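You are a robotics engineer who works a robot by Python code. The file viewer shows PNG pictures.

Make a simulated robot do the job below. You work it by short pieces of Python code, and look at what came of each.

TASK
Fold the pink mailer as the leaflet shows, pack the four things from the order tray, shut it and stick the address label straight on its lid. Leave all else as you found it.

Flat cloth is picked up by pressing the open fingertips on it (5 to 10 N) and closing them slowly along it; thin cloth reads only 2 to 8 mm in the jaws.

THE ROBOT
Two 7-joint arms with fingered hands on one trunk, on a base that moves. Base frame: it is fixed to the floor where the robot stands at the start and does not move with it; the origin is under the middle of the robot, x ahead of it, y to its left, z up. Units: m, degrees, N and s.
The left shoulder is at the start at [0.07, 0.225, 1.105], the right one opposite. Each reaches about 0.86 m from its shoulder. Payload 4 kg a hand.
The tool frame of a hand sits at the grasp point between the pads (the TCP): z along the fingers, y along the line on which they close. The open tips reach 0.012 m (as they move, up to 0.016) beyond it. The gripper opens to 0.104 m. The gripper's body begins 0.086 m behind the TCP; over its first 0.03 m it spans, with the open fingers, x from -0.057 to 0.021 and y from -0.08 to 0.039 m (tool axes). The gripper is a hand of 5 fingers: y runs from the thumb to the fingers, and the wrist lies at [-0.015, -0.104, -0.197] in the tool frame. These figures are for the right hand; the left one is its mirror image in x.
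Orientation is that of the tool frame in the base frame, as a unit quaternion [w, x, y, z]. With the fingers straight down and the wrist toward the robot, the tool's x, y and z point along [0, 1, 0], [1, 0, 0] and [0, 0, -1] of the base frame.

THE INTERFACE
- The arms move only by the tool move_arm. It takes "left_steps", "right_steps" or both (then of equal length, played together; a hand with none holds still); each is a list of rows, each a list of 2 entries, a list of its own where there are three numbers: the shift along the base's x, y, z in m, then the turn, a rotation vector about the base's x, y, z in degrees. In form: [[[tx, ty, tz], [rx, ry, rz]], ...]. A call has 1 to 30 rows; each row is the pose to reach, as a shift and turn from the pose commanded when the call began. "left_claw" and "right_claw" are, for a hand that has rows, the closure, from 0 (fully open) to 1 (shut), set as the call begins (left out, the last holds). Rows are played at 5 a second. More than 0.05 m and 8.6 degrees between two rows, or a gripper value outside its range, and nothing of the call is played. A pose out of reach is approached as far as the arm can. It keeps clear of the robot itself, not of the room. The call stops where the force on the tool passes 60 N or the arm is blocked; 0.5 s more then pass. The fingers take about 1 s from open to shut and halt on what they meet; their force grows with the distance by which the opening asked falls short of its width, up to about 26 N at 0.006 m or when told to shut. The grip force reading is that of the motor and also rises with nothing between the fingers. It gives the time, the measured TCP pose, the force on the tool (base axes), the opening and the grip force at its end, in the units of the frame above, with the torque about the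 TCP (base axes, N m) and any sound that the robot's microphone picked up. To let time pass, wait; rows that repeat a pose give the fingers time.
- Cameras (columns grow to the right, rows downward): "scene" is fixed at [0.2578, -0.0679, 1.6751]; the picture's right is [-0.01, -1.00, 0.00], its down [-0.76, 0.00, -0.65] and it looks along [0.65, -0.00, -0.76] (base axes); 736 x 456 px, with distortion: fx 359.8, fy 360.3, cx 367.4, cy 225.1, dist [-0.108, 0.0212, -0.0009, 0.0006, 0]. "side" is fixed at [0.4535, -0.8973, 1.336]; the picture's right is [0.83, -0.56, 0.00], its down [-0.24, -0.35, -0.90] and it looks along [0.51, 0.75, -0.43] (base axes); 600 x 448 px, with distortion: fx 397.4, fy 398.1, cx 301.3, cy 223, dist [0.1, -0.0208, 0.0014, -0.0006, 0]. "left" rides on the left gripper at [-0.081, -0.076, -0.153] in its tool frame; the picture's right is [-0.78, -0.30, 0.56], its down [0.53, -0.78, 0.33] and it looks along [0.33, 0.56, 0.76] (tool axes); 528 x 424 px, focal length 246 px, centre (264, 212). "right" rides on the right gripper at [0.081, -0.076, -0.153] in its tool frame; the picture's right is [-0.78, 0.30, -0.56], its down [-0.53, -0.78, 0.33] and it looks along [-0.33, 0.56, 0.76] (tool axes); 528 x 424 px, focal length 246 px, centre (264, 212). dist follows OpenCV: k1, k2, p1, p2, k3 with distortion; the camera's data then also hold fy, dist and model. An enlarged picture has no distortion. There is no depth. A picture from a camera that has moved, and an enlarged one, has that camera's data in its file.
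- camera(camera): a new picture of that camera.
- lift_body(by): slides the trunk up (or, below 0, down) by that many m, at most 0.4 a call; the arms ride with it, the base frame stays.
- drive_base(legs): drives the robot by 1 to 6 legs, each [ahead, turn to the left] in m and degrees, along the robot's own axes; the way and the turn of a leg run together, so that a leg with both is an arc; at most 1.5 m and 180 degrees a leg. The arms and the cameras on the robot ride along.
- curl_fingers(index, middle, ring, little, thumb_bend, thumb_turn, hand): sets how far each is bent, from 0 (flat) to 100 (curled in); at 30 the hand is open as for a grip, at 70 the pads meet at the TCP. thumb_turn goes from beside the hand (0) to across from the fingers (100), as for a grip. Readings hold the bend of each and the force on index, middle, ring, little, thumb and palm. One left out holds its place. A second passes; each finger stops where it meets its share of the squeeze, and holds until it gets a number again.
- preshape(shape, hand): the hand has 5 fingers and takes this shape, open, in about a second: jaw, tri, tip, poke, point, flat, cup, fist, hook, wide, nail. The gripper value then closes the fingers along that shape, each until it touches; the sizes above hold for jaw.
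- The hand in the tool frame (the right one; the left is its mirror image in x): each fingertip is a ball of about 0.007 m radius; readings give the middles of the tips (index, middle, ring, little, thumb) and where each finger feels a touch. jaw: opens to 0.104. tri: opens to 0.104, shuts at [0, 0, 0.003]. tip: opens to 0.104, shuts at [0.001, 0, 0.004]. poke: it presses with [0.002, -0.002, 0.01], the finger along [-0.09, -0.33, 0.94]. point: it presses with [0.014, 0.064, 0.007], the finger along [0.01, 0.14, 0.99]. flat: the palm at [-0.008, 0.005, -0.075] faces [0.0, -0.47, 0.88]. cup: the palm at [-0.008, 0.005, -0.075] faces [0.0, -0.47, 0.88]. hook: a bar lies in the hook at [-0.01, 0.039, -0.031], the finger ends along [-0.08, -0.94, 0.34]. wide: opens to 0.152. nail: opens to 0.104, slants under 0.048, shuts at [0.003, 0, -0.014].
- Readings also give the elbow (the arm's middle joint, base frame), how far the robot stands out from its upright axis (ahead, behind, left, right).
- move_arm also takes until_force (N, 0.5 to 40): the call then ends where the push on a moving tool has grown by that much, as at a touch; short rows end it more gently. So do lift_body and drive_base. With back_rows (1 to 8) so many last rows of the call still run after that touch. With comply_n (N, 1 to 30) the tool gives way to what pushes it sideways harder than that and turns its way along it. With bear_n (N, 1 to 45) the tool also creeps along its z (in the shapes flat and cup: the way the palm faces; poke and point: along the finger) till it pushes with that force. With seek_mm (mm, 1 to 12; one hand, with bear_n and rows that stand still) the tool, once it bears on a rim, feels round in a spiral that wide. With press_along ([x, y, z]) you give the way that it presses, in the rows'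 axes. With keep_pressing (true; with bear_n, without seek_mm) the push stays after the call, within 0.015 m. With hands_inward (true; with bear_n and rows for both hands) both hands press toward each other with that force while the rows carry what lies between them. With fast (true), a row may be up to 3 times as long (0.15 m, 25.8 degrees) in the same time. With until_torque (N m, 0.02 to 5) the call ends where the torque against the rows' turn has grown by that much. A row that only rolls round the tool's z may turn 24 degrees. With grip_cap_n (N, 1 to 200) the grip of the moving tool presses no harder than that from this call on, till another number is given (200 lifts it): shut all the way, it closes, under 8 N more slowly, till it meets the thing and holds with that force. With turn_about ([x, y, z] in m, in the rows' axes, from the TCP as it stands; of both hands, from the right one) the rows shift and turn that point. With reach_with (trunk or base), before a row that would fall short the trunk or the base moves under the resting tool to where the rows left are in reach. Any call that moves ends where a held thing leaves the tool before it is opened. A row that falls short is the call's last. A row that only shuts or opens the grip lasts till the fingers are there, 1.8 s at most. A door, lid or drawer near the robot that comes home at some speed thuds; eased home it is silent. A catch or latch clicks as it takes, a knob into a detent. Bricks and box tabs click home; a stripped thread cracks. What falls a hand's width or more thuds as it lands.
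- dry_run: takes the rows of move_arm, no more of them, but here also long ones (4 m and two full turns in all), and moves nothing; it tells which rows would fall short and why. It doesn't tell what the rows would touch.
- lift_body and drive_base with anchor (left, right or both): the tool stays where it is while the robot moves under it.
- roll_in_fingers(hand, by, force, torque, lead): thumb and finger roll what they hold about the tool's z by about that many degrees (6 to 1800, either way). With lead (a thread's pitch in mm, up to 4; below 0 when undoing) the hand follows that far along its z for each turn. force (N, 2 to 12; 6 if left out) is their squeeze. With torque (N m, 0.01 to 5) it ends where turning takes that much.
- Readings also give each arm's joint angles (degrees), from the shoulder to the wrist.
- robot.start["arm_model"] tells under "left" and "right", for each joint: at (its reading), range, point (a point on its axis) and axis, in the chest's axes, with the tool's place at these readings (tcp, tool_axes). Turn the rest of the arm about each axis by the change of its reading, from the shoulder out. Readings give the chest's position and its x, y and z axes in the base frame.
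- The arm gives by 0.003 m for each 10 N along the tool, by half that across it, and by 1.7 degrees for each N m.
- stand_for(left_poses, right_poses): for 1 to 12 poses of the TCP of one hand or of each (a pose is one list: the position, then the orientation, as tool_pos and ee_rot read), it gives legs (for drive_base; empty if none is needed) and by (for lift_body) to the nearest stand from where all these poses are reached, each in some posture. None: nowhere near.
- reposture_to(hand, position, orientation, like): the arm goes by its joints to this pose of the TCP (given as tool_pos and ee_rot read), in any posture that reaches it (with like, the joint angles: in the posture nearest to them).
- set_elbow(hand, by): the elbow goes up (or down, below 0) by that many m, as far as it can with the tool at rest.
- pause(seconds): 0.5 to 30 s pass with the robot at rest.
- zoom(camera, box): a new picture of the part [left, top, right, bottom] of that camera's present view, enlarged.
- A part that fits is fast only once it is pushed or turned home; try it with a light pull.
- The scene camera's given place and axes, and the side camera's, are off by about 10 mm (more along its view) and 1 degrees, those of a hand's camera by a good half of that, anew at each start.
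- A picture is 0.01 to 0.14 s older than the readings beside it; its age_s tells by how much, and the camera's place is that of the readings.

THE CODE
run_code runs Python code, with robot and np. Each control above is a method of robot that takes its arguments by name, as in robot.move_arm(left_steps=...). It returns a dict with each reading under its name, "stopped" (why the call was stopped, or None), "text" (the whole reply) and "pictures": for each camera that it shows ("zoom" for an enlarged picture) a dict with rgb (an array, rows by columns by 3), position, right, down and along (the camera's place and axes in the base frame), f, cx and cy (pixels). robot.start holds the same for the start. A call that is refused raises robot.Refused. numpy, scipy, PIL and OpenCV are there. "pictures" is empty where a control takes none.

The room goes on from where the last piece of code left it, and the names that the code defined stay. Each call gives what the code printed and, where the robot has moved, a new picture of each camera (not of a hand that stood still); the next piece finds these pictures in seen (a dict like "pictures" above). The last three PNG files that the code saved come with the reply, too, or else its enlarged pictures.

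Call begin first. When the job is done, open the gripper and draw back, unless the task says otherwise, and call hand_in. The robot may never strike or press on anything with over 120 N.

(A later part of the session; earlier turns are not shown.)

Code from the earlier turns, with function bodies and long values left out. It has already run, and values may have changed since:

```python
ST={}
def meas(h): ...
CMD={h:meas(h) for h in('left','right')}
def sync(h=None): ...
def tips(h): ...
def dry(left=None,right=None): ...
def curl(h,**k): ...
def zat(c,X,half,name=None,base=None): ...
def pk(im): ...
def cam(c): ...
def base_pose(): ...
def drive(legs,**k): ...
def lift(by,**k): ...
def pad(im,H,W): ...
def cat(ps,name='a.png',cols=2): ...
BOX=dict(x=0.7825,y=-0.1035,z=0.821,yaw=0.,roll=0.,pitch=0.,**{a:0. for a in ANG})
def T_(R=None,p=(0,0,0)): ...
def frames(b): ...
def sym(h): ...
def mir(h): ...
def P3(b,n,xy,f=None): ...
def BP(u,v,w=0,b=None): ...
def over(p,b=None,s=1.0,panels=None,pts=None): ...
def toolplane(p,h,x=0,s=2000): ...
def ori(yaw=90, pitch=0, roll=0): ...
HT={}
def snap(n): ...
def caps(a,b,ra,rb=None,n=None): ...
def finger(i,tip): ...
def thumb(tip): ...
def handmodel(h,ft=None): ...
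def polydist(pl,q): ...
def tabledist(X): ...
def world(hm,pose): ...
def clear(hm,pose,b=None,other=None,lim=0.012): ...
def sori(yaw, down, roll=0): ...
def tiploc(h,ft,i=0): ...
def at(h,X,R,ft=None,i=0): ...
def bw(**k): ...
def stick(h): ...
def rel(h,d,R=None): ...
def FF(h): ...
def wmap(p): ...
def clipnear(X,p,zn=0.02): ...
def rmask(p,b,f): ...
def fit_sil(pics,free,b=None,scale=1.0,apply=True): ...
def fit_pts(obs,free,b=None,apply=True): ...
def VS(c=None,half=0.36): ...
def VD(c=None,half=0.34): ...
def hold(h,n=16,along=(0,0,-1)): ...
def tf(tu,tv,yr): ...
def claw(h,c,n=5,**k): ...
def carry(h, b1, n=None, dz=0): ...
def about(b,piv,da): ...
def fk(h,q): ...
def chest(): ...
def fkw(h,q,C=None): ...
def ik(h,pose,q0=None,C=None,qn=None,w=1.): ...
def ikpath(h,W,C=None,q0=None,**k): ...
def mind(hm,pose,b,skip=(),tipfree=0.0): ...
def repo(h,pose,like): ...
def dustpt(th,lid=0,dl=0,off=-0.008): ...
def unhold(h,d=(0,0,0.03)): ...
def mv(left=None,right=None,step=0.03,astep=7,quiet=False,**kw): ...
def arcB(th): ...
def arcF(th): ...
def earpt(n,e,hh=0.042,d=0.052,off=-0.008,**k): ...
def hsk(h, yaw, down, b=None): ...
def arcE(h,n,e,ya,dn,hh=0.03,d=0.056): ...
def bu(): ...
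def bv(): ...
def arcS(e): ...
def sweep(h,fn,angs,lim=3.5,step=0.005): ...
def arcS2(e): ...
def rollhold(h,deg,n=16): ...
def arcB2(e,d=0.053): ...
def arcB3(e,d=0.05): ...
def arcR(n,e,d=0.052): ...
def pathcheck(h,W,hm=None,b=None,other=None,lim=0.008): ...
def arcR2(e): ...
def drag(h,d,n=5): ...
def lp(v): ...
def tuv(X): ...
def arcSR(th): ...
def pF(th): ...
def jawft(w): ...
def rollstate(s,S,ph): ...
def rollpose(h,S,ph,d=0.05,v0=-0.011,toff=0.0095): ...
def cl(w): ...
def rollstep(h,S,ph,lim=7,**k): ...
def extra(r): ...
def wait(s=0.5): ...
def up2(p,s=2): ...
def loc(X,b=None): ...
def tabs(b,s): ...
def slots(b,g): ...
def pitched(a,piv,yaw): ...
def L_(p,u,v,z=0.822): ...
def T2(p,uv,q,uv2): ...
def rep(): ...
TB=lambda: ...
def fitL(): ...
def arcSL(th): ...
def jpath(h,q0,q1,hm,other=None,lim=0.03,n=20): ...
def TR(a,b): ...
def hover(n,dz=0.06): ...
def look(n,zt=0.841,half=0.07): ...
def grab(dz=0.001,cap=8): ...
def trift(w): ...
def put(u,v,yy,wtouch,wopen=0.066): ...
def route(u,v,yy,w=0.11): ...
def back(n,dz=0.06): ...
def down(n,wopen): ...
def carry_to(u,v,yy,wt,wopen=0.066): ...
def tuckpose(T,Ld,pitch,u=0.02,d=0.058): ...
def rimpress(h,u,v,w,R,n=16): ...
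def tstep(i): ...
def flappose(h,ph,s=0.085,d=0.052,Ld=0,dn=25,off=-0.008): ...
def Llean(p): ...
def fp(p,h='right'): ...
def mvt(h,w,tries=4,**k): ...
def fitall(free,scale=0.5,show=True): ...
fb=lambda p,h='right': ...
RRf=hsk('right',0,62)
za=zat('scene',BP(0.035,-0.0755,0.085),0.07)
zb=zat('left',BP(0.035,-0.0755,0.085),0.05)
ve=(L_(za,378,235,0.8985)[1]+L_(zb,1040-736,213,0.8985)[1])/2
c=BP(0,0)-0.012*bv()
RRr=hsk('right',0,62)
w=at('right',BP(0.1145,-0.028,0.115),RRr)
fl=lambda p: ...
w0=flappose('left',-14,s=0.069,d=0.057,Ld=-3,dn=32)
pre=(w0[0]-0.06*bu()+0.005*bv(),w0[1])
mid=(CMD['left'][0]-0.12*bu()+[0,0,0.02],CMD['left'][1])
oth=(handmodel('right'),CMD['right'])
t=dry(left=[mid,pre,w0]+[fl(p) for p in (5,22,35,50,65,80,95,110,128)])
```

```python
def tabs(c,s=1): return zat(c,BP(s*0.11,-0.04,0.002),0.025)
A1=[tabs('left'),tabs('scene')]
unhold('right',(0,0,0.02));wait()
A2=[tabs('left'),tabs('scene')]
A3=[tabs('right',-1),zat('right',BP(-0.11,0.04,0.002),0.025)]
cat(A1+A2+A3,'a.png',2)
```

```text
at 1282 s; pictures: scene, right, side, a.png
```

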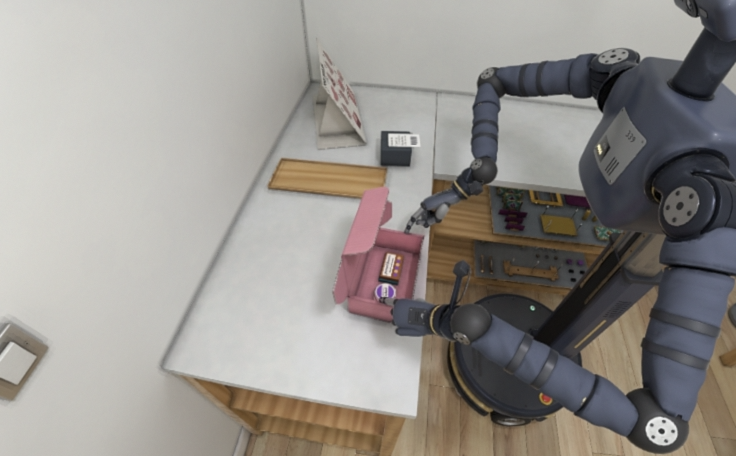

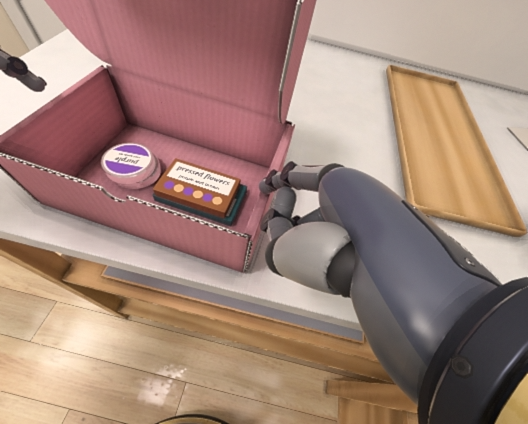

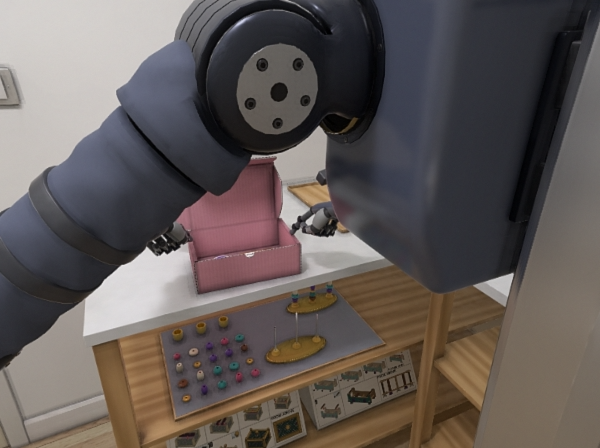

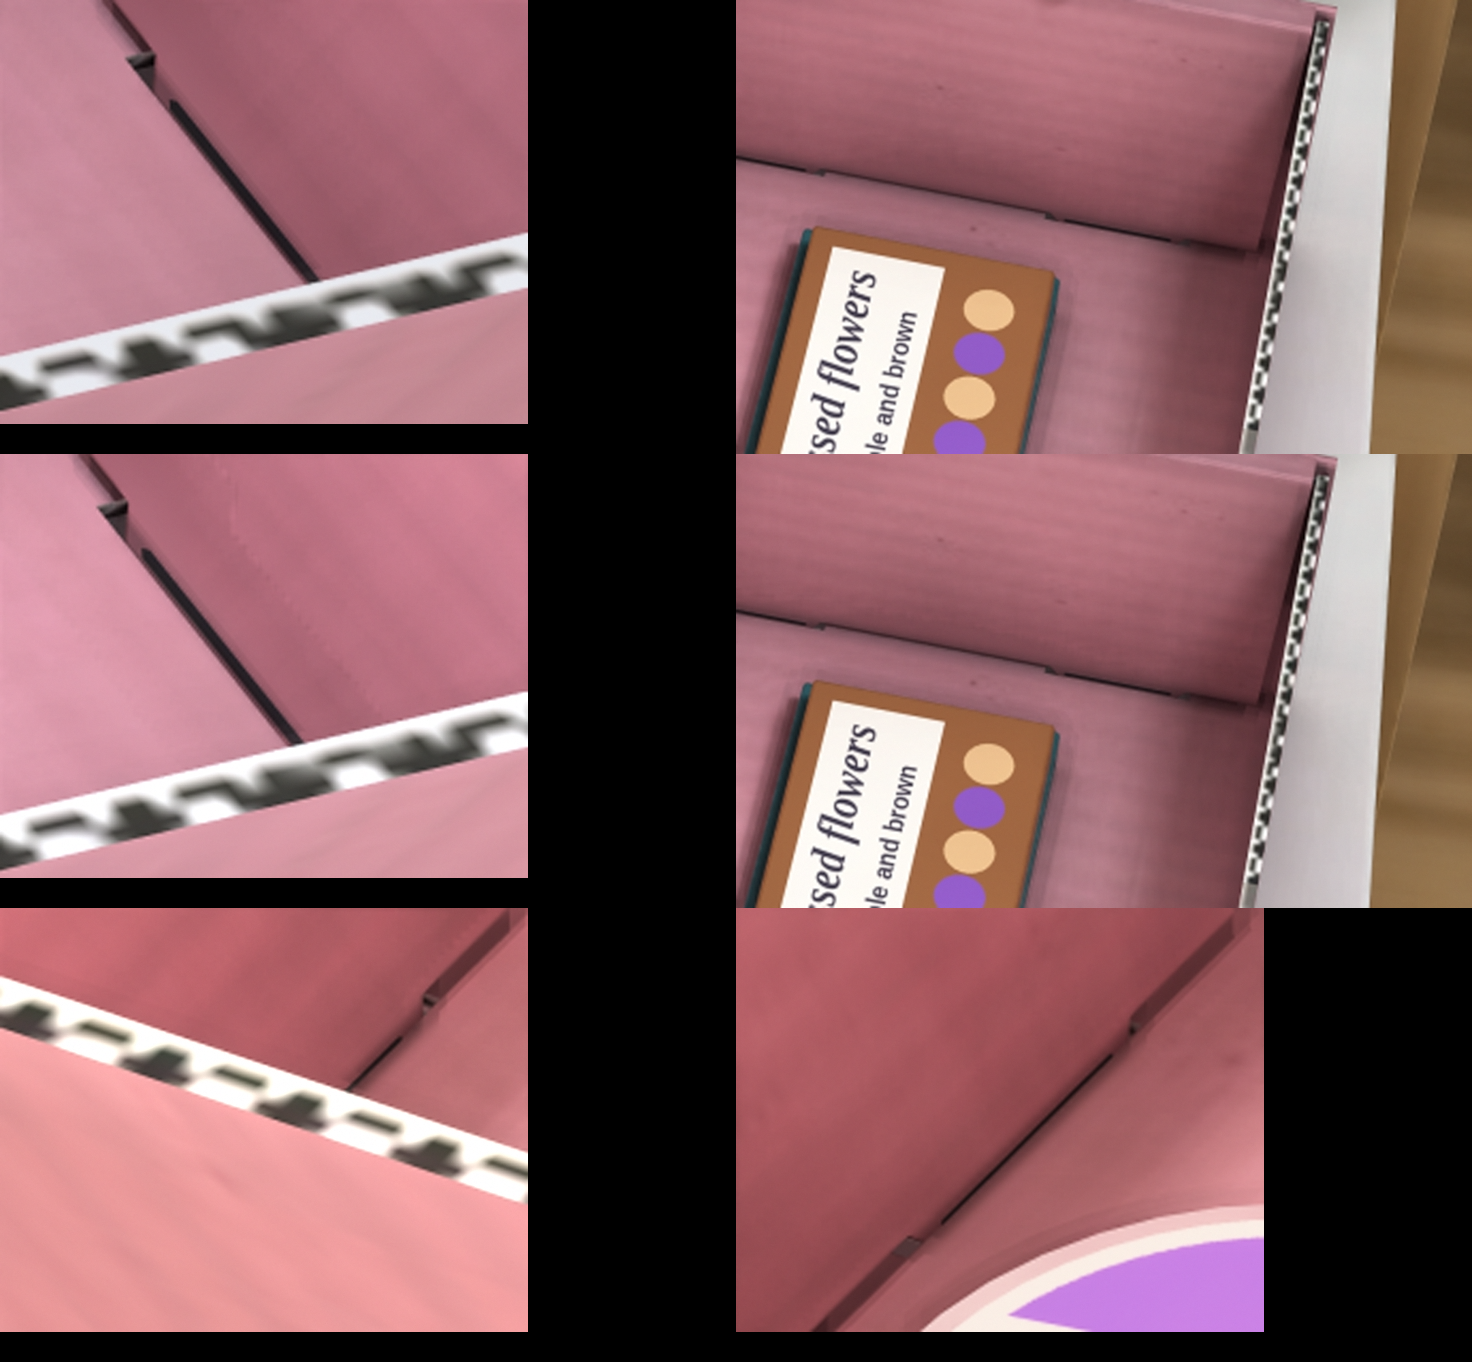

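```python
rimpress('right',0.1145,-0.028,0.0805,RRr,18)
fitall(['yaw','x','y'],show=False)
def flappose(h,ph,s=0.085,d=0.052,Ld=0,dn=25,off=-0.008,y0=-18):
    n='DR' if h=='right' else 'DL';g=-1 if h=='right' else 1
    X=P3(bw(Lid=Ld,**{n:ph}),n,[g*s,d,off])[0]
    return at(h,X,hsk(h,np.interp(ph,[0,50,128],[y0,0,15]),dn),HT['point'])
fl=lambda p:flappose('left',p,s=0.069,d=0.057,Ld=Llean(p),dn=38,y0=-6)
w0=flappose('left',-12,s=0.069,d=0.057,Ld=-3,dn=38,y0=-6);pre=(w0[0]-0.035*bu()+0.002*bv(),w0[1])
mid=(CMD['left'][0]-0.115*bu()+[0,0,0.025],CMD['left'][1])
oth=(handmodel('right'),CMD['right'])
pathcheck('left',[mid,pre,w0],other=oth,lim=0.015)
t=dry(left=[mid,pre,w0]+[fl(p) for p in (5,22,35,50,65,80,95,110,128)]);print(t[:250])
for p in (5,35,65,128): print(p,clear(handmodel('left'),fl(p),bw(Lid=Llean(p),DL=p),oth,0.012))
cat([tabs('left'),tabs('scene')],'a.png',2)
```

```text
right pos [ 0.8985 -0.2468  0.9126] err [-1.6 -1.6  0.1] aerr 0.5 F [-0.4, -0.5, 0.1] w 0.0281 ff [0.1, 0.0, 0.0, 0.1, 0.1, 0.2] q [61.7, 35.8, -102.8, 116.4, 9.6, -60.5, 122.1]
tip err [-2.  -2.4  0. ]
STOPPED stopped in row 6 (right hand): the force on the tool changed by as much as was asked; the commanded pose now l
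right pos [ 0.8983 -0.2454  0.9021] err [0. 0. 0.] aerr 0.0 F [0.2, 0.5, 2.0] w 0.0282 ff [0.8, 0.0, 0.0, 0.0, 0.1, 0.1] q [61.1, 35.4, -103.8, 114.8, 7.9, -59.3, 123.1]
touch [ 0.1125 -0.0295  0.0875] [-0.5  0.4  0.8]
right pos [ 0.8965 -0.2431  0.8753] err [0. 0. 0.] aerr 0.0 F [-4.0, -0.4, 8.8] w 0.03 ff [8.2, 0.0, 0.0, 0.1, 0.0, 0.0] q [57.5, 34.4, -103.7, 110.8, 3.2, -56.5, 123.6]
held [ 0.1057 -0.0281  0.0651] [ 0.1197 -0.033   0.0782] [-4.4 -0.4 12.4] [7.6, 0.1, 0.0, 0.0, 5.4, 0.0]
fit {'yaw': -13.5, 'x': np.float64(0.8079), 'y': np.float64(-0.1282)}
left path {'DL': (8.0, 'thumb', '20/20')}
every row is in reach
left fingertips at the last pose, as now bent (base frame): [[0.741, -0.07, 0.974], [0.683, -0.142, 0.991], [0.67, -0.145, 0.982], [0.659, -0.145, 0.976], [0.714, -0.098, 0.994]]
5 {'DL': 'index 0'}
35 {'DL': 'index -0'}
65 {'DL': 'index -0'}
128 {'DL': 'index -0'}
at 1288 s; pictures: scene, right, side, a.png
```

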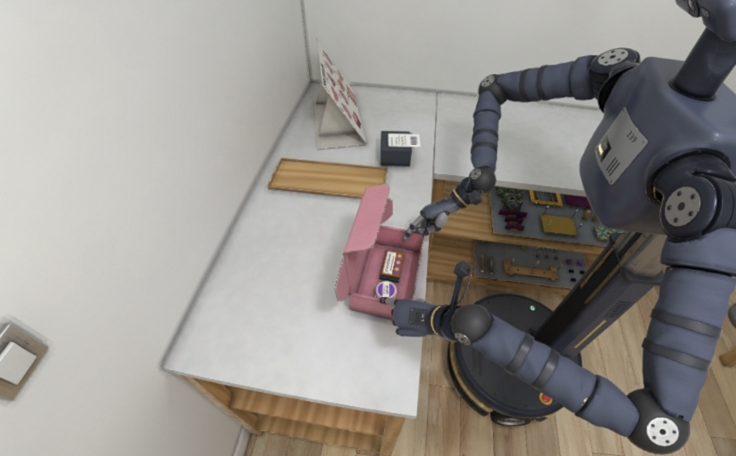

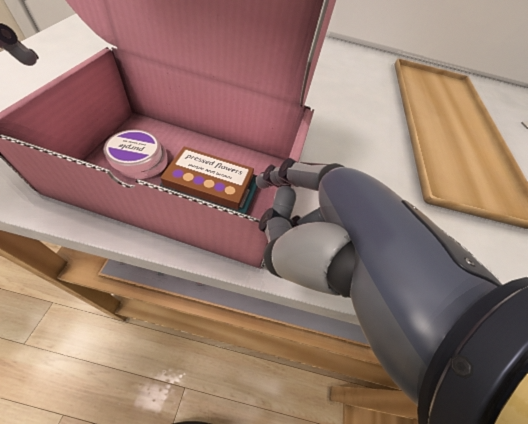

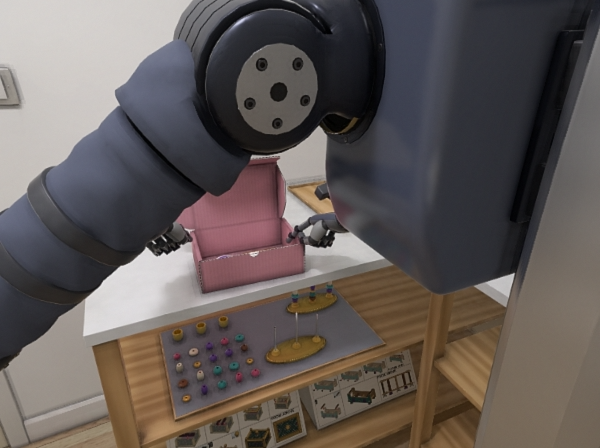

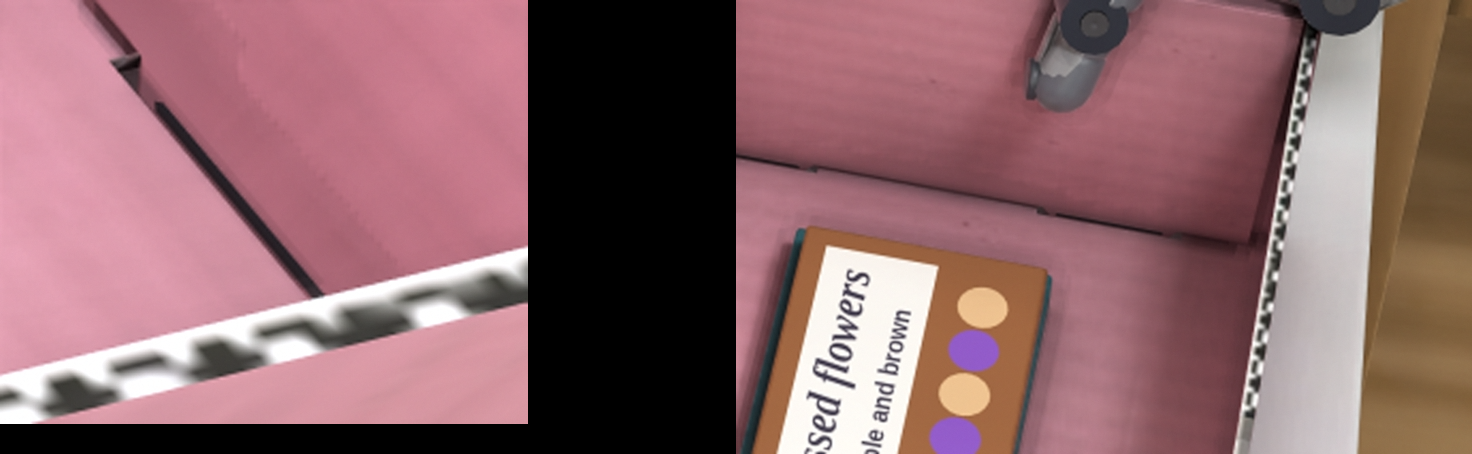

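```python
sync('right');mv(right=rel('right',-0.003*bu()+[0,0,0.045]),step=0.01);wait();sync('right')
fitall(['yaw','x','y'],show=False)
def settle(h,X,R,n=3):
    w=at(h,X,R);mv(**{h:w},step=0.015,quiet=True);wait()
    for i in range(n):
        e=tips(h)[0]-X
        if np.linalg.norm(e[:2])<0.0009:break
        mv(**{h:rel(h,-e*[0.8,0.8,0])},quiet=True);wait()
    return tips(h)[0]-X
def rimpress(h,u,v,w,R,n=16):
    print('err',np.round(settle(h,BP(u,v,w+0.0125),R)*1000,1))
    mv(**{h:rel(h,(0,0,-0.012))},step=0.002,until_force=2.5);wait()
    print('touch',np.round(loc(tips(h)[0]),4),FF(h))
    for i in range(2):
        mv(**{h:rel(h,(0,0,-0.002))},quiet=True);wait()
    print('pre',np.round(loc(tips(h)[0]),4),FF(h))
    assert loc(tips(h)[0])[2]>w+0.003
    hold(h,n);wait();pm,Rm=meas(h);t=ST[h+'_touch'][0]
    print('held',np.round(loc(tips(h)[0]),4),None if t is None else np.round(loc(pm+Rm.apply(t)),4),FF(h),ST[h+'_finger forces'])
RRr=hsk('right',0,66)
rimpress('right',0.1158,-0.028,0.0805,RRr,18)
zt,r_,l,vd=fitall(['yaw','x','y'],show=False)
cat([zat('right',BP(0.115,-0.03,0.08),0.04),zat('side',BP(0.115,-0.03,0.08),0.06)],'a.png',2)
```

```text
STOPPED stopped in row 4 (right hand): the held thing left the tool; the commanded pose is now the measured one
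right pos [ 0.899  -0.2451  0.8806] err [0. 0. 0.] aerr 0.0 F [-0.1, -0.5, -0.8] w 0.0282 ff [0.1, 0.1, 0.1, 0.1, 0.0, 0.1] q [57.6, 34.8, -102.6, 111.9, 5.3, -57.7, 122.4]
Traceback (most recent call last):
  File "code173", line 2, in <module>
    sync('right');mv(right=rel('right',-0.003*bu()+[0,0,0.045]),step=0.01);wait();sync('right')
                  ~~^^^^^^^^^^^^^^^^^^^^^^^^^^^^^^^^^^^^^^^^^^^^^^^^^^^^^^
  File "code38", line 18, in mv
    raise RuntimeError('move ended early')
RuntimeError: move ended early
at 1289 s; pictures: scene, right, side
```

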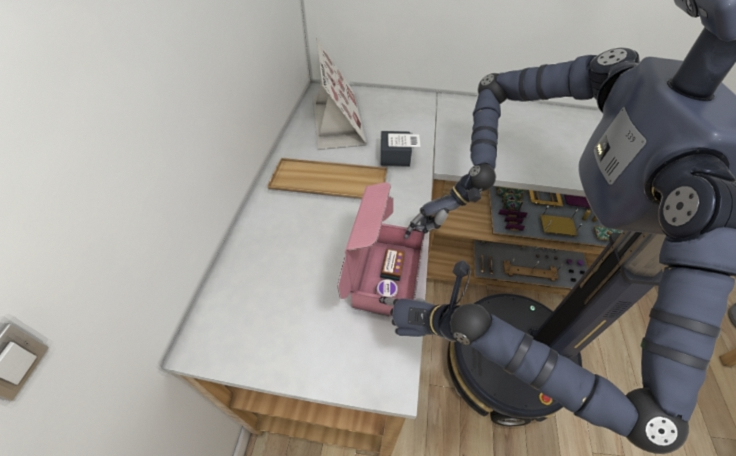

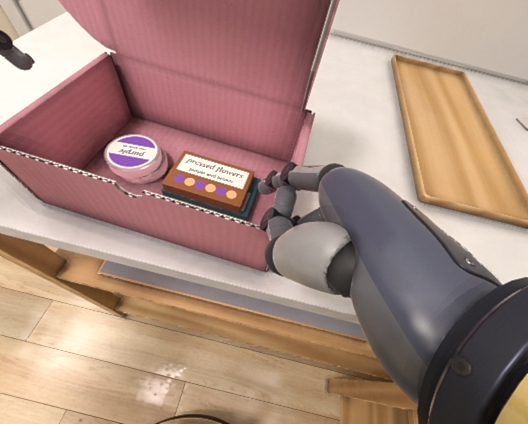

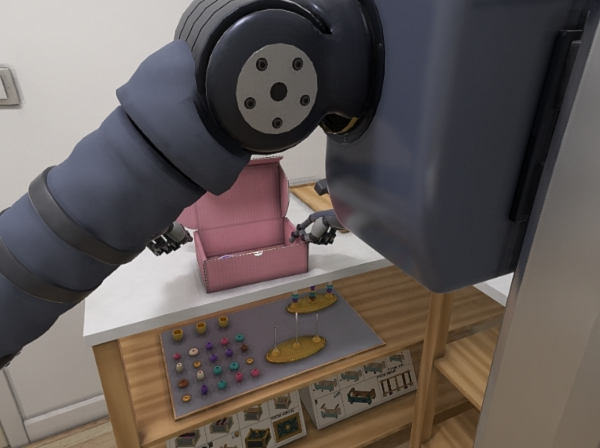

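```python
mv(right=rel('right',(0,0,0.04)),step=0.01);wait()
fitall(['yaw','x','y'],show=False);print(tuv(BP(0,0)),tuv(BP(0.118,-0.078)),tuv(BP(-0.118,-0.078)))
def settle(h,X,R,n=3):
    w=at(h,X,R);mv(**{h:w},step=0.015,quiet=True);wait()
    for i in range(n):
        e=tips(h)[0]-X
        if np.linalg.norm(e[:2])<0.0009:break
        mv(**{h:rel(h,-e*[0.8,0.8,0])},quiet=True);wait()
    return tips(h)[0]-X
def rimpress(h,u,v,w,R,n=16):
    print('err',np.round(settle(h,BP(u,v,w+0.0125),R)*1000,1))
    mv(**{h:rel(h,(0,0,-0.012))},step=0.002,until_force=2.5);wait()
    print('touch',np.round(loc(tips(h)[0]),4),FF(h))
    for i in range(2):
        mv(**{h:rel(h,(0,0,-0.002))},quiet=True);wait()
    print('pre',np.round(loc(tips(h)[0]),4),FF(h))
    assert loc(tips(h)[0])[2]>w+0.003
    hold(h,n);wait();pm,Rm=meas(h);t=ST[h+'_touch'][0]
    print('held',np.round(loc(tips(h)[0]),4),None if t is None else np.round(loc(pm+Rm.apply(t)),4),FF(h),ST[h+'_finger forces'])
RRr=hsk('right',0,66)
settle('right',BP(0.1155,-0.028,0.095),RRr)
za=zat('right',BP(0.115,-0.03,0.08),0.06);zb=zat('side',BP(0.115,-0.03,0.08),0.06)
cat([over(za,panels=['SR','IR','rR'],pts=[tips('right')[0]]),over(zb,panels=['SR','IR','rR'],pts=[tips('right')[0]])],'a.png',2)
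```

```text
right pos [ 0.8987 -0.2453  0.9214] err [-0.3 -0.2  0.8] aerr 0.2 F [-0.3, 0.0, -1.0] w 0.0279 ff [0.1, 0.1, 0.0, 0.0, 0.0, 0.1] q [61.8, 36.2, -101.3, 117.4, 10.6, -61.3, 120.5]
fit {'yaw': -12.7, 'x': np.float64(0.8167), 'y': np.float64(-0.1312)}
[0.3539 0.1031] [0.4668 0.0179] [0.2313 0.0326]
at 1295 s; pictures: scene, right, side, a.png
```

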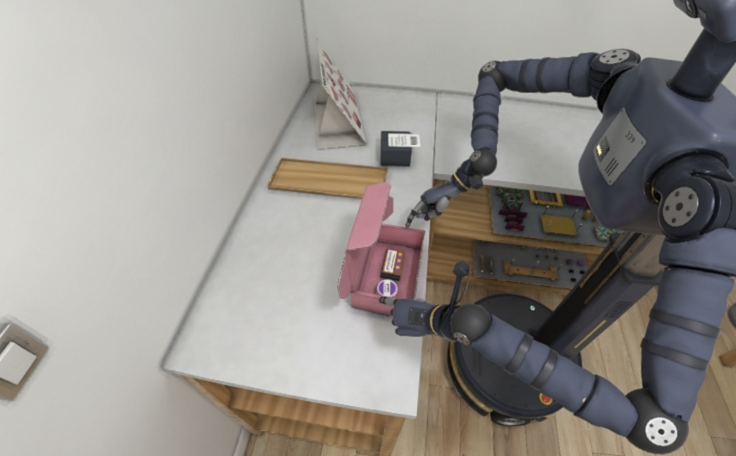

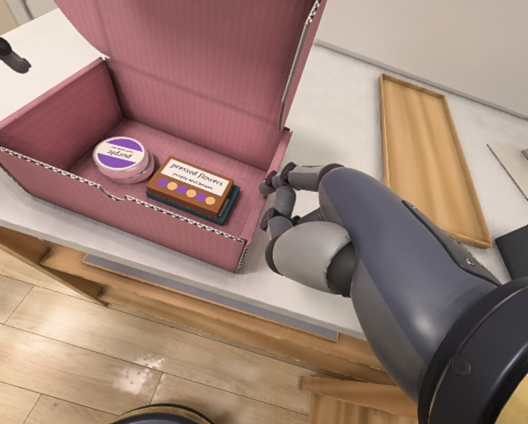

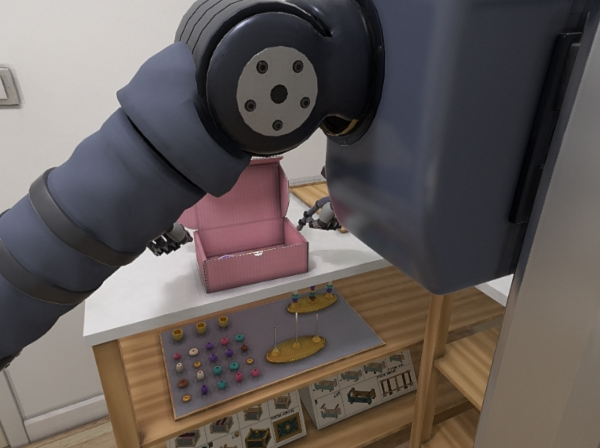

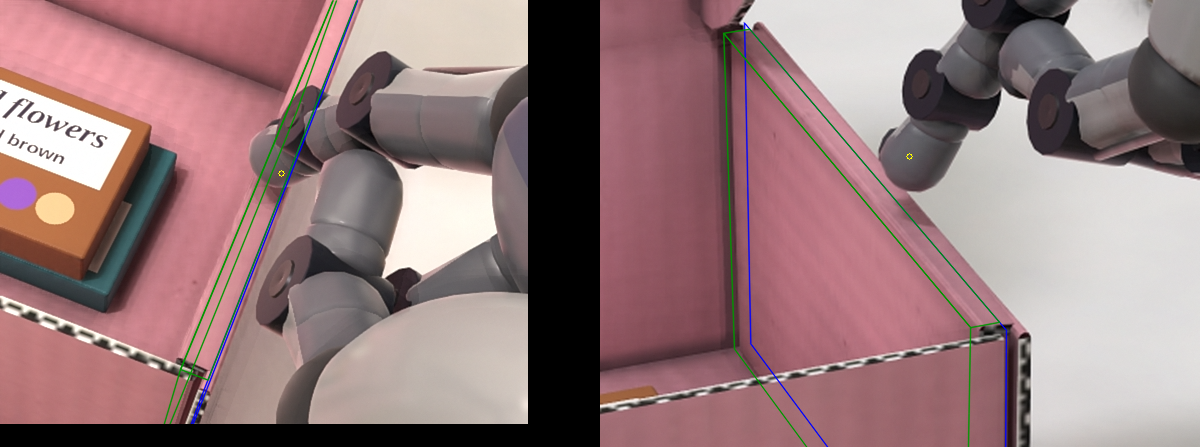

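```python
rimpress('right',0.1162,-0.028,0.0805,RRr,17)
fitall(['yaw','x','y'],show=False)
w0=flappose('left',-12,s=0.069,d=0.057,Ld=-3,dn=38,y0=-6);pre=(w0[0]-0.035*bu()+0.002*bv(),w0[1])
mid=(CMD['left'][0]-0.10*bu()+[0,0,0.025],CMD['left'][1])
oth=(handmodel('right'),CMD['right'])
pathcheck('left',[mid,pre,w0],other=oth,lim=0.015)
t=dry(left=[mid,pre,w0]+[fl(p) for p in (5,22,35,50,65,80,95,110,128)]);print(t[:250])
```

```text
err [-1.5 -0.   0.8]
STOPPED stopped in row 6 (right hand): the force on the tool changed by as much as was asked; the commanded pose now l
right pos [ 0.9215 -0.2485  0.9025] err [0. 0. 0.] aerr 0.0 F [0.3, -0.6, 2.0] w 0.028 ff [0.6, 0.1, 0.0, 0.0, 0.1, 0.0] q [62.3, 38.2, -103.5, 116.2, 10.9, -59.1, 116.9]
touch [ 0.1156 -0.0285  0.0877] [-0.4  0.7  0.8]
pre [ 0.1139 -0.0285  0.0868] [-0.1 -1.4  4.6]
right pos [ 0.9206 -0.2482  0.8937] err [0. 0. 0.] aerr 0.0 F [3.0, -4.9, 14.8] w 0.0298 ff [15.2, 0.1, 0.0, 0.0, 0.0, 0.0] q [59.6, 38.0, -103.2, 115.1, 5.6, -59.1, 118.3]
held [ 0.1125 -0.023   0.0854] [ 0.1135 -0.0197  0.0804] [ 3.3 -5.9 16. ] [16.3, 0.0, 0.1, 0.0, 0.1, 0.1]
fit {'yaw': -12.7, 'x': np.float64(0.8151), 'y': np.float64(-0.1312)}
left path {'DL': (8.0, 'thumb', '18/18')}
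every row is in reach
left fingertips at the last pose, as now bent (base frame): [[0.747, -0.074, 0.974], [0.69, -0.147, 0.991], [0.678, -0.15, 0.982], [0.666, -0.15, 0.976], [0.721, -0.102, 0.994]]
at 1306 s; pictures: scene, right, side, 1677_zoom.png, 1680_zoom.png
```

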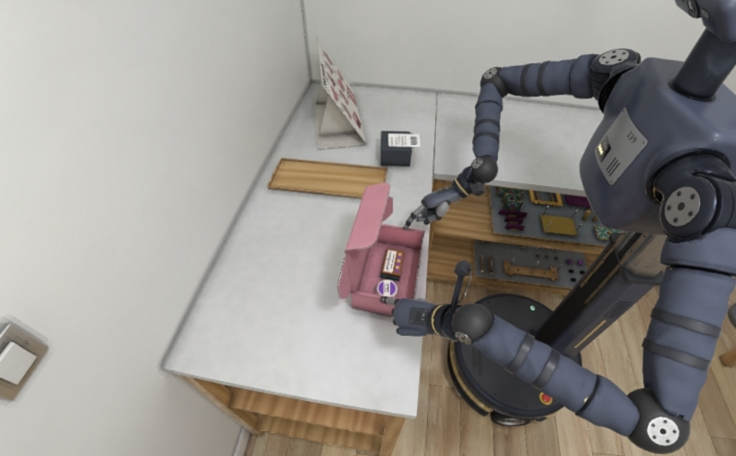

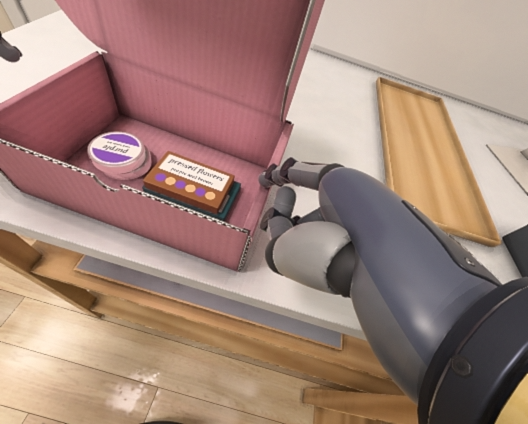

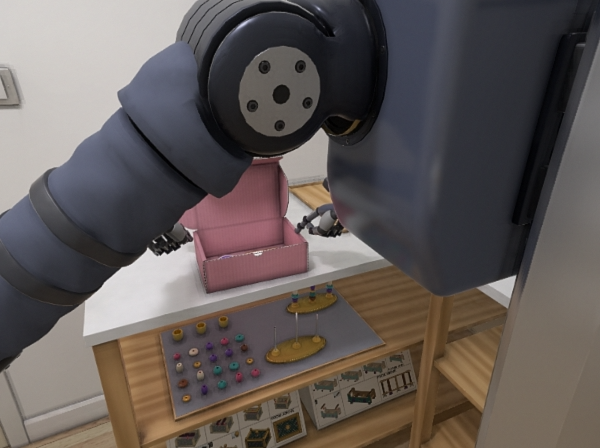

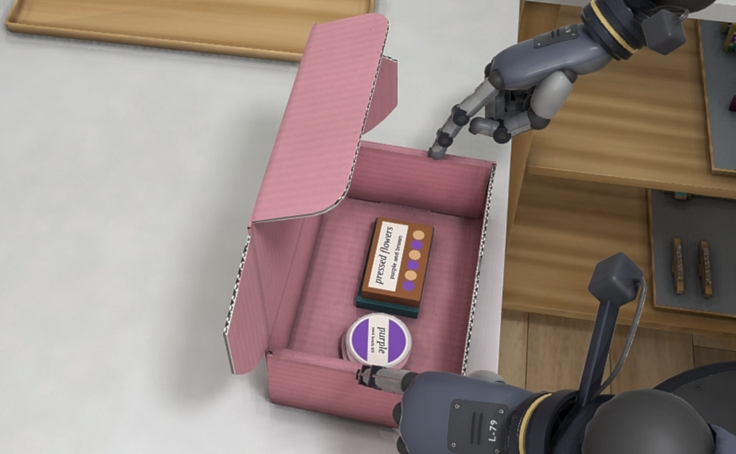

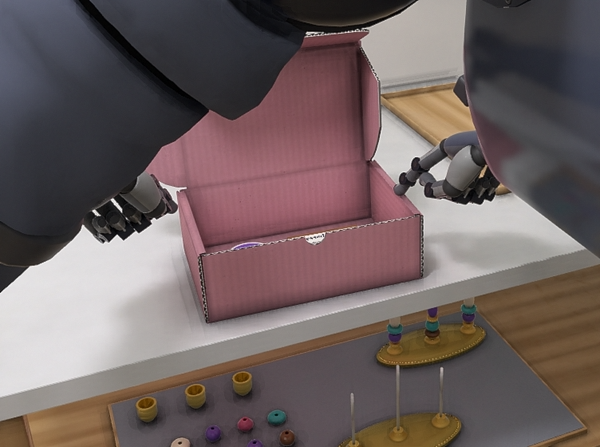

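```python
def relieve(h,n=17,k=0.0008,it=3):
    for i in range(it):
        f=FF(h).copy();f[2]=0
        if np.linalg.norm(f)<1.8:break
        d=f*k
        mv(**{h:[(CMD[h][0]+d,CMD[h][1])]+[(None,None)]*4},bear_n=n,keep_pressing=True,press_along=[0,0,-1],quiet=True);wait()
        print('relieve',FF(h),np.round(loc(tips(h)[0]),4))
relieve('right')
fitall(['yaw','x','y'],show=False)
w0=flappose('left',-12,s=0.069,d=0.057,Ld=-3,dn=38,y0=-6);pre=(w0[0]-0.035*bu()+0.002*bv(),w0[1])
mv(left=[mid,pre],step=0.02,astep=6);mv(left=w0,step=0.01)
sweep('left',fl,[3,12,22,35,50,65],lim=5)
BOX.update(DL=58,Lid=12)
zt,r_,l,vd=fitall(['yaw','x','y','Lid','DL']);print(FF('right'))
```

```text
relieve [ 0.6 -3.4 16. ] [ 0.1148 -0.0247  0.0858]
relieve [ 0.3 -2.2 16.3] [ 0.1142 -0.0238  0.0849]
relieve [ 0.  -1.7 16.2] [ 0.1151 -0.0245  0.0851]
fit {'yaw': -12.9, 'x': np.float64(0.8151), 'y': np.float64(-0.1312)}
left pos [ 0.62   -0.0394  0.9547] err [0.9 0.8 0.2] aerr 0.4 F [0.3, 0.5, 0.2] w 0.0279 ff [0.0, 0.1, 0.0, 0.0, 0.0, 0.0] q [38.3, 37.2, -22.6, 51.3, 103.1, -65.9, -17.2]
left pos [ 0.6522 -0.0488  0.954 ] err [-0.6  1.2 -0.5] aerr 0.4 F [0.6, -0.1, 1.1] w 0.0279 ff [0.1, 0.1, 0.0, 0.1, 0.0, 0.0] q [35.0, 36.8, -23.3, 59.5, 100.8, -61.6, -11.5]
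3 [-0.2  0.4 -0.9] 0.7 | 12 [ 0.   1.  -0.7] 1.0 | 22 [-0.8  2.   0. ] 1.4 | 35 [0.5 2.8 1.6] 2.2 | 50 [-1.4  1.6  1.1] 2.3 | 65 [-1.5  0.3  0.1] 2.0 | 
fit {'yaw': -12.3, 'x': np.float64(0.8151), 'y': np.float64(-0.1322), 'Lid': 11.0, 'DL': 61.0}
[ 1.6 -1.3 17.9]
at 1326 s; pictures: scene, right, left, side, a.png
```

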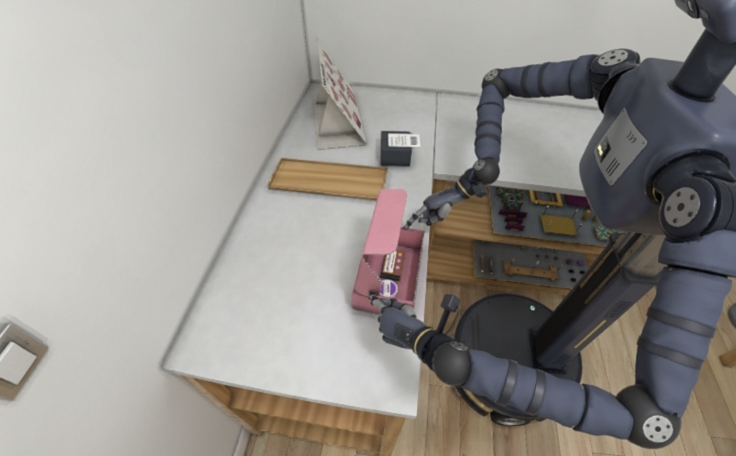

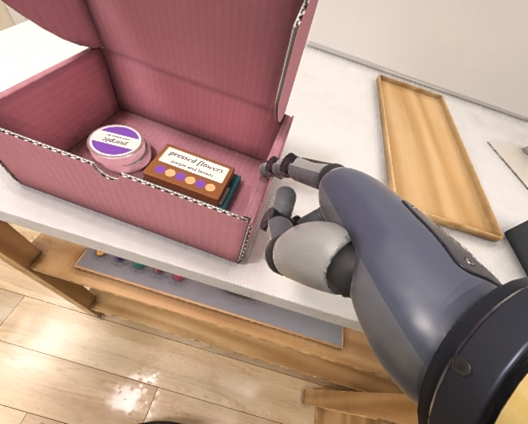

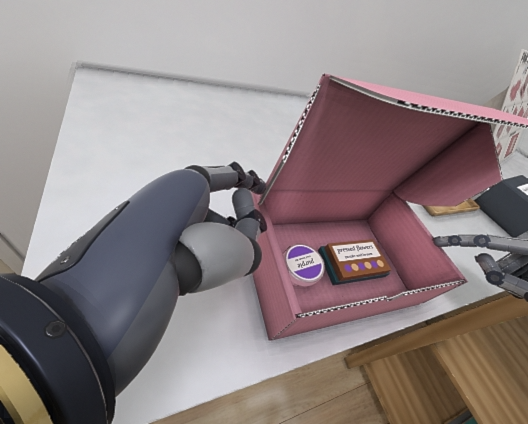

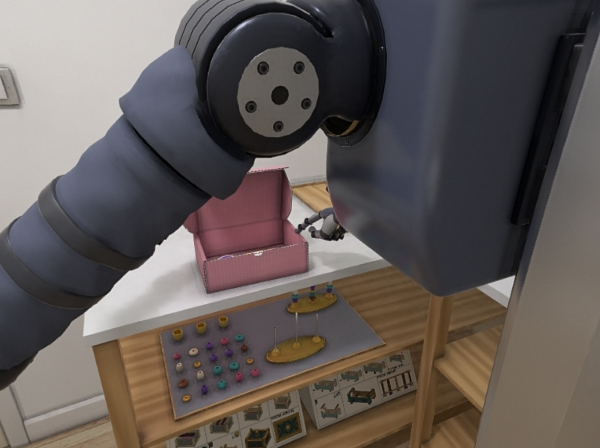

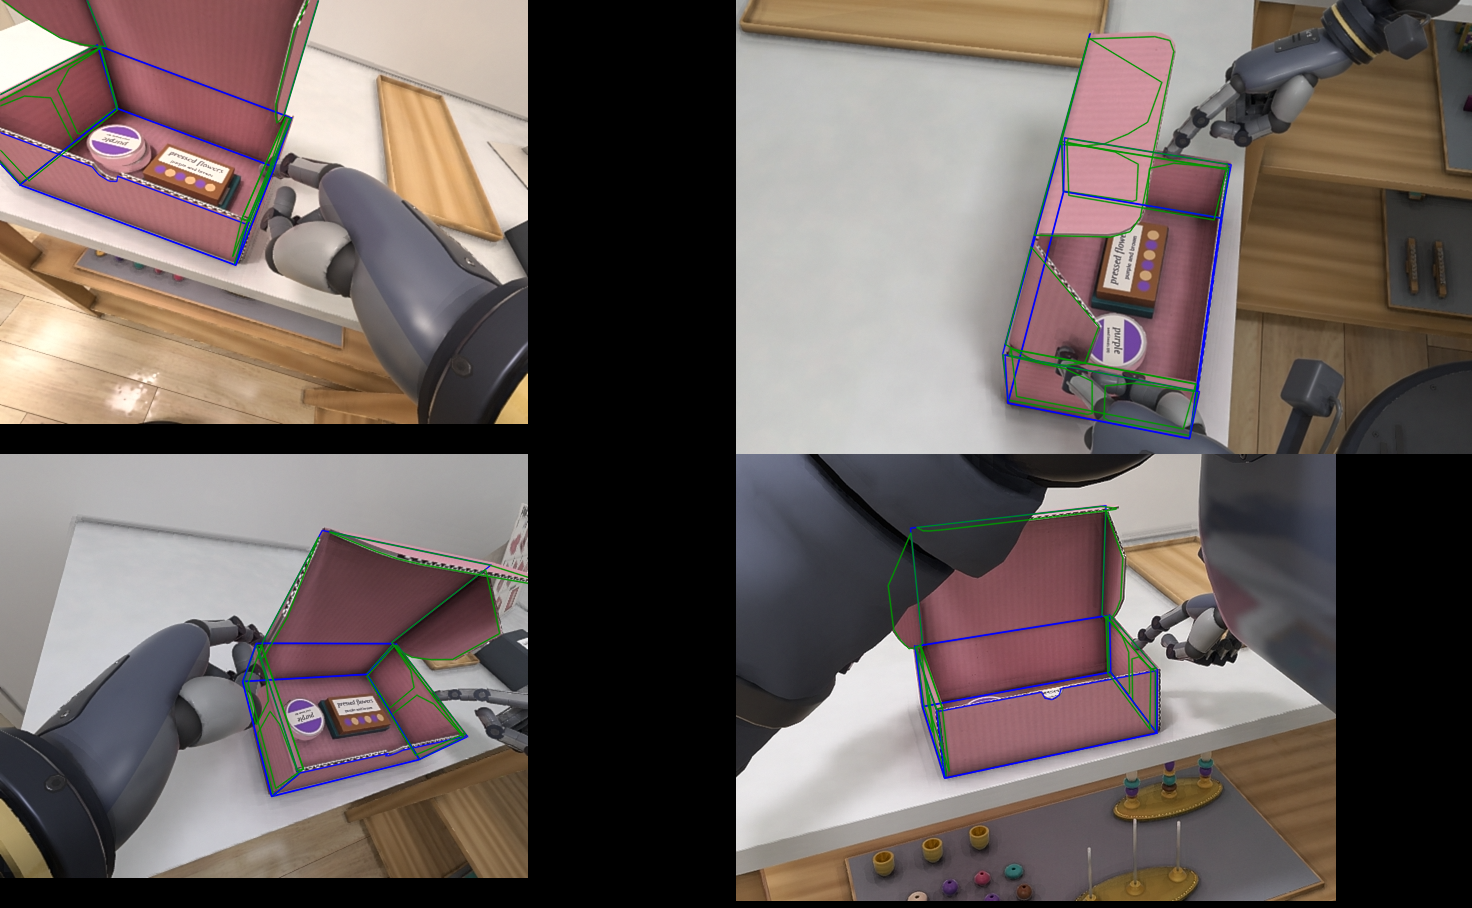

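```python
sweep('left',fl,[80,95,110,120,128],lim=5.5)
BOX.update(DL=126,Lid=-5)
fitall(['yaw','x','y','Lid','DL'],show=False)
fbl=lambda p:flappose('left',p,s=0.069,d=0.055,Ld=-3,dn=38,y0=-6)
sweep('left',fbl,[115,100,88,75],lim=5.5)
BOX.update(DL=92,Lid=-3)
zt,r_,l,vd=fitall(['yaw','x','y','Lid','DL','DR'],show=False)
zz=zat('left',P3(BOX,'DL',[0.08,0.04])[0],0.09);zs=zat('scene',P3(BOX,'DL',[0.08,0.04])[0],0.12)
cat([over(l),over(zt),over(zz),over(zs)],'a.png',2)
```

```text
80 [-1.2  2.  -1.4] 1.7 | 95 [-1.2  0.4 -2.2] 1.9 | 110 [-1.8 -0.4 -0.7] 1.8 | 120 [-2.   0.1 -0.2] 2.3 | 128 [-2.7  0.2 -0.8] 2.4 | 
fit {'yaw': -12.0, 'x': np.float64(0.8161), 'y': np.float64(-0.1312), 'Lid': -3.0, 'DL': 132.0}
115 [-0.7  0.9  0.2] 1.1 | 100 [-1.8  0.4 -1.1] 0.5 | 88 [-0.5  0.2 -0.4] 0.0 | 75 [ 1.3 -0.1 -0.6] 0.0 | 
fit {'yaw': -12.3, 'x': np.float64(0.8151), 'y': np.float64(-0.1312), 'Lid': 1.4, 'DL': 90.2, 'DR': 90.7}
at 1341 s; pictures: scene, left, side, a.png
```

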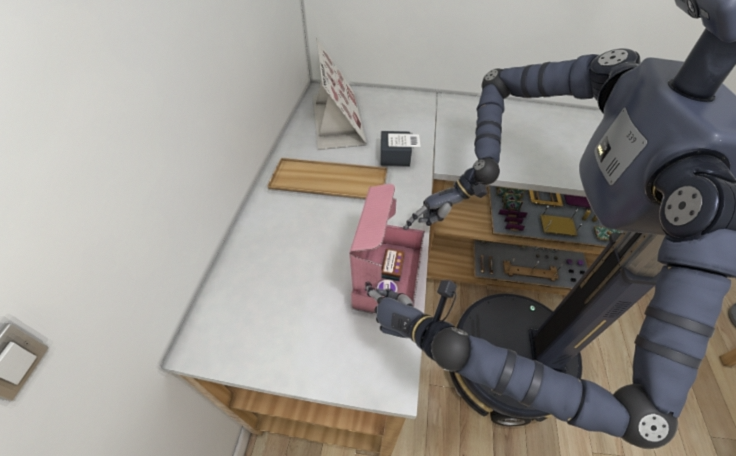

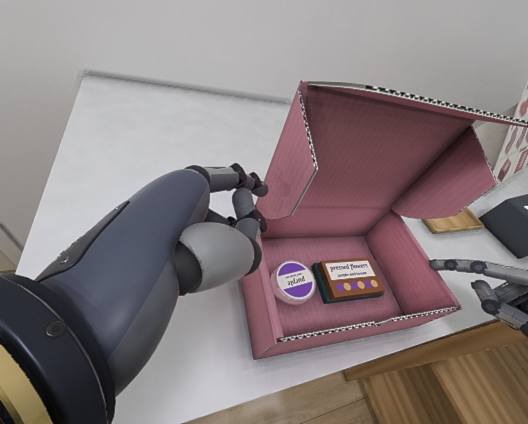

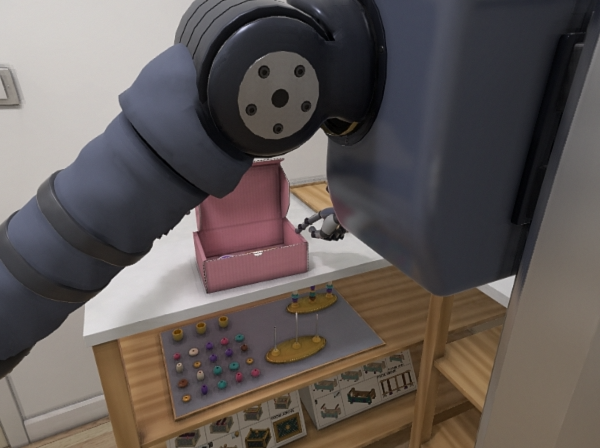

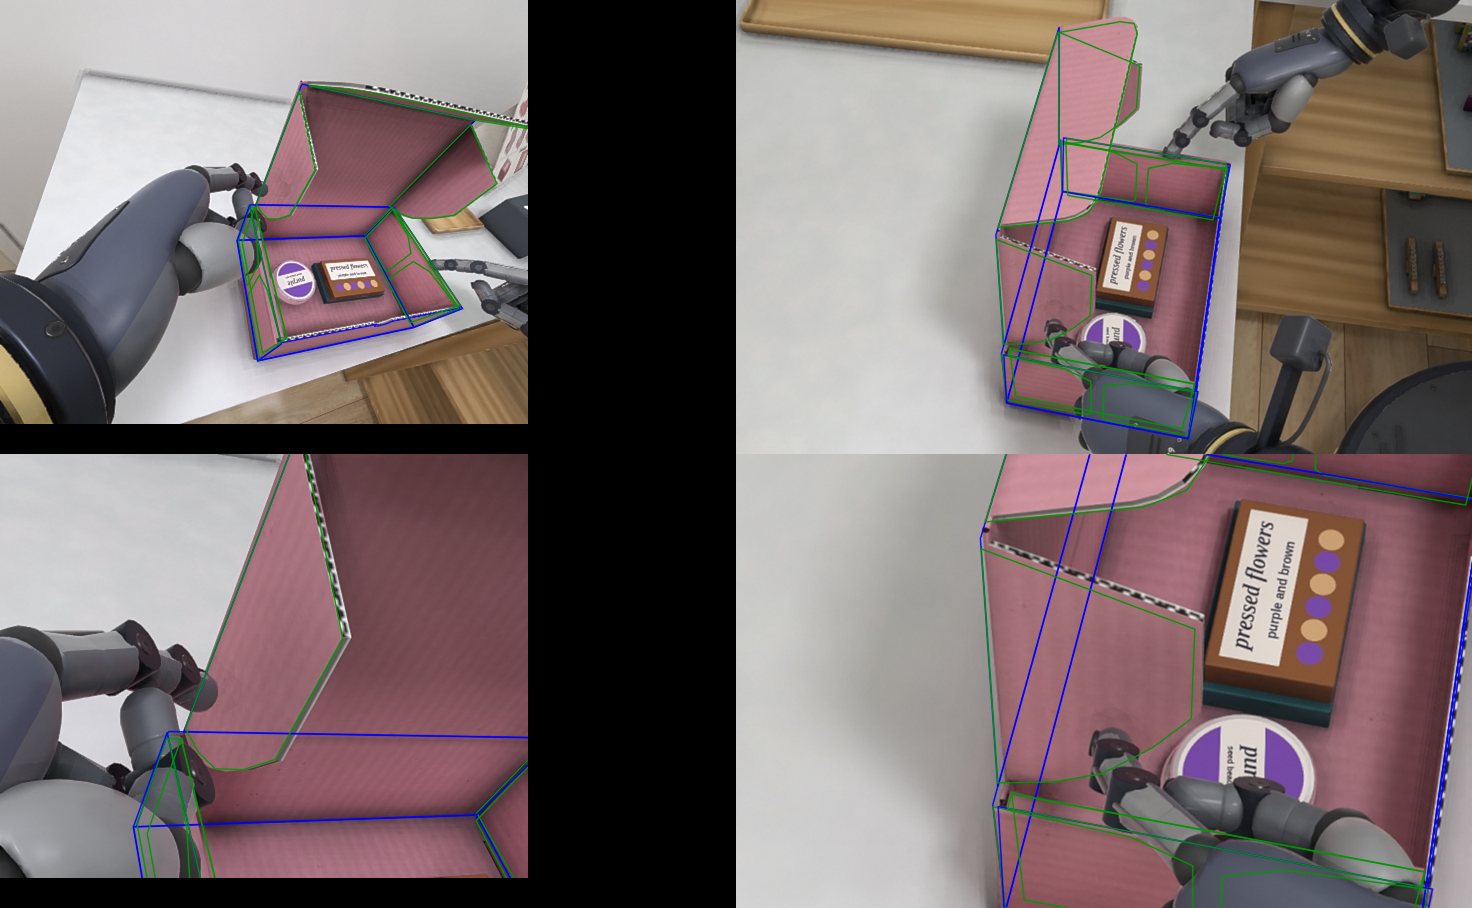

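```python
BOX.update(DL=91.5,DR=92.)
U0=-0.035
def Ltot(L): return L+(90-BOX['B'])   # model 'Lid' for a true lean L from upright
def lidstate(L,T): return bw(Lid=Ltot(L),Tuck=T)
def fpose(L,pitch,wd=0.104,sf=0.122,off=-0.008,T=67):
    R=ori(BOX['yaw']+90,pitch);Pf=P3(lidstate(L,T),'Lid',[U0,sf,off])[0]
    return (Pf-R.apply([0,wd/2+0.007,0.003]),R)
def gpose(L,T,sf=0.122,dt=0.043):
    b=lidstate(L,T);Pf=P3(b,'Lid',[U0,sf,-0.008])[0];Pt=P3(b,'Tuck',[U0,dt,-0.008])[0];d=Pf-Pt
    pitch=np.degrees(np.arctan2(d[2],d@bv()));wd=np.linalg.norm(d)-0.014
    R=ori(BOX['yaw']+90,pitch);return ((Pf+Pt)/2-R.apply([0,0,0.003]),R),wd,pitch
oth=(handmodel('right'),CMD['right'])
hmO=handmodel('left',trift(0.104))
WA=[fpose(L,p) for L,p in((0,5),(15,2),(30,0),(42,0),(50,0))]
for (L,p),w in zip(((0,5),(15,2),(30,0),(42,0),(50,0)),WA): print(L,clear(hmO,w,lidstate(L,67),oth,0.02))
SG=[(50,67),(52,80),(54,95),(56,107),(61,107),(66,106)]
WG=[]
for s in SG:
    w,wd,p=gpose(*s);WG.append(w);print(s,round(wd,3),round(p),clear(handmodel('left',trift(wd)),w,lidstate(*s),oth,0.015))
pre=fpose(0,5,off=-0.016);pre0=(pre[0]+[0,0,0.075],pre[1])
qn=np.array([55,25,-65,100,20,-80,60.])
ikpath('left',[pre0]+WA[::2]+WG[1::2]+[fpose(90,25,0.07,0.13)],q0=qn,qn=qn)
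print(ST['left_joint angles'])
```

```text
0 {'Lid': 'index -8', 'Tuck': 'little -9'}
15 {'Lid': 'index -1', 'Tuck': 'index -1'}
30 {'Lid': 'middle 0', 'Tuck': 'index 7'}
42 {'Lid': 'middle 0', 'Tuck': 'index 12'}
50 {'Lid': 'middle 0', 'Tuck': 'index 14'}
(50, 67) 0.053 1 {'Lid': 'index 0', 'Tuck': 'thumb 0'}
(52, 80) 0.05 11 {'Lid': 'index 0', 'Tuck': 'thumb -0'}
(54, 95) 0.046 23 {'Lid': 'middle -0', 'Tuck': 'thumb 0'}
(56, 107) 0.042 33 {'Lid': 'index -0', 'Tuck': 'thumb -0'}
(61, 107) 0.042 38 {'Lid': 'index 0', 'Tuck': 'thumb 0'}
(66, 106) 0.042 43 {'F': 'thumb 12', 'Lid': 'index -0', 'Tuck': 'thumb -0'}
left [ 59.  32. -54. 105.  34. -88.  50.] err 0.0 margin 27 elbow [ 0.49 -0.32  1.16]
left [ 53.  34. -59. 105.  28. -79.  54.] err 0.0 margin 36 elbow [ 0.47 -0.34  1.14]
left [ 50.  37. -59. 115.  31. -86.  58.] err 0.0 margin 29 elbow [ 0.45 -0.36  1.13]
left [ 45.  40. -61. 120.  27. -86.  61.] err 0.0 margin 24 elbow [ 0.44 -0.38  1.12]
left [ 42.  41. -65. 120.  12. -77.  66.] err 0.0 margin 24 elbow [ 0.43 -0.39  1.12]
left [ 36.  44. -76. 120. -25. -68.  86.] err 0.0 margin 24 elbow [ 0.41 -0.42  1.1 ]
left [ 33.  44. -82. 115. -44. -68.  98.] err 0.0 margin 29 elbow [ 0.41 -0.43  1.09]
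left [ 32.  45. -81. 118. -25. -68.  89.] err 0.0 margin 26 elbow [ 0.41 -0.43  1.09]
[12.5, 49.3, -23.1, 95.8, 89.1, -37.2, 18.6]
at 1341 s; pictures: none, as the robot has not moved
```

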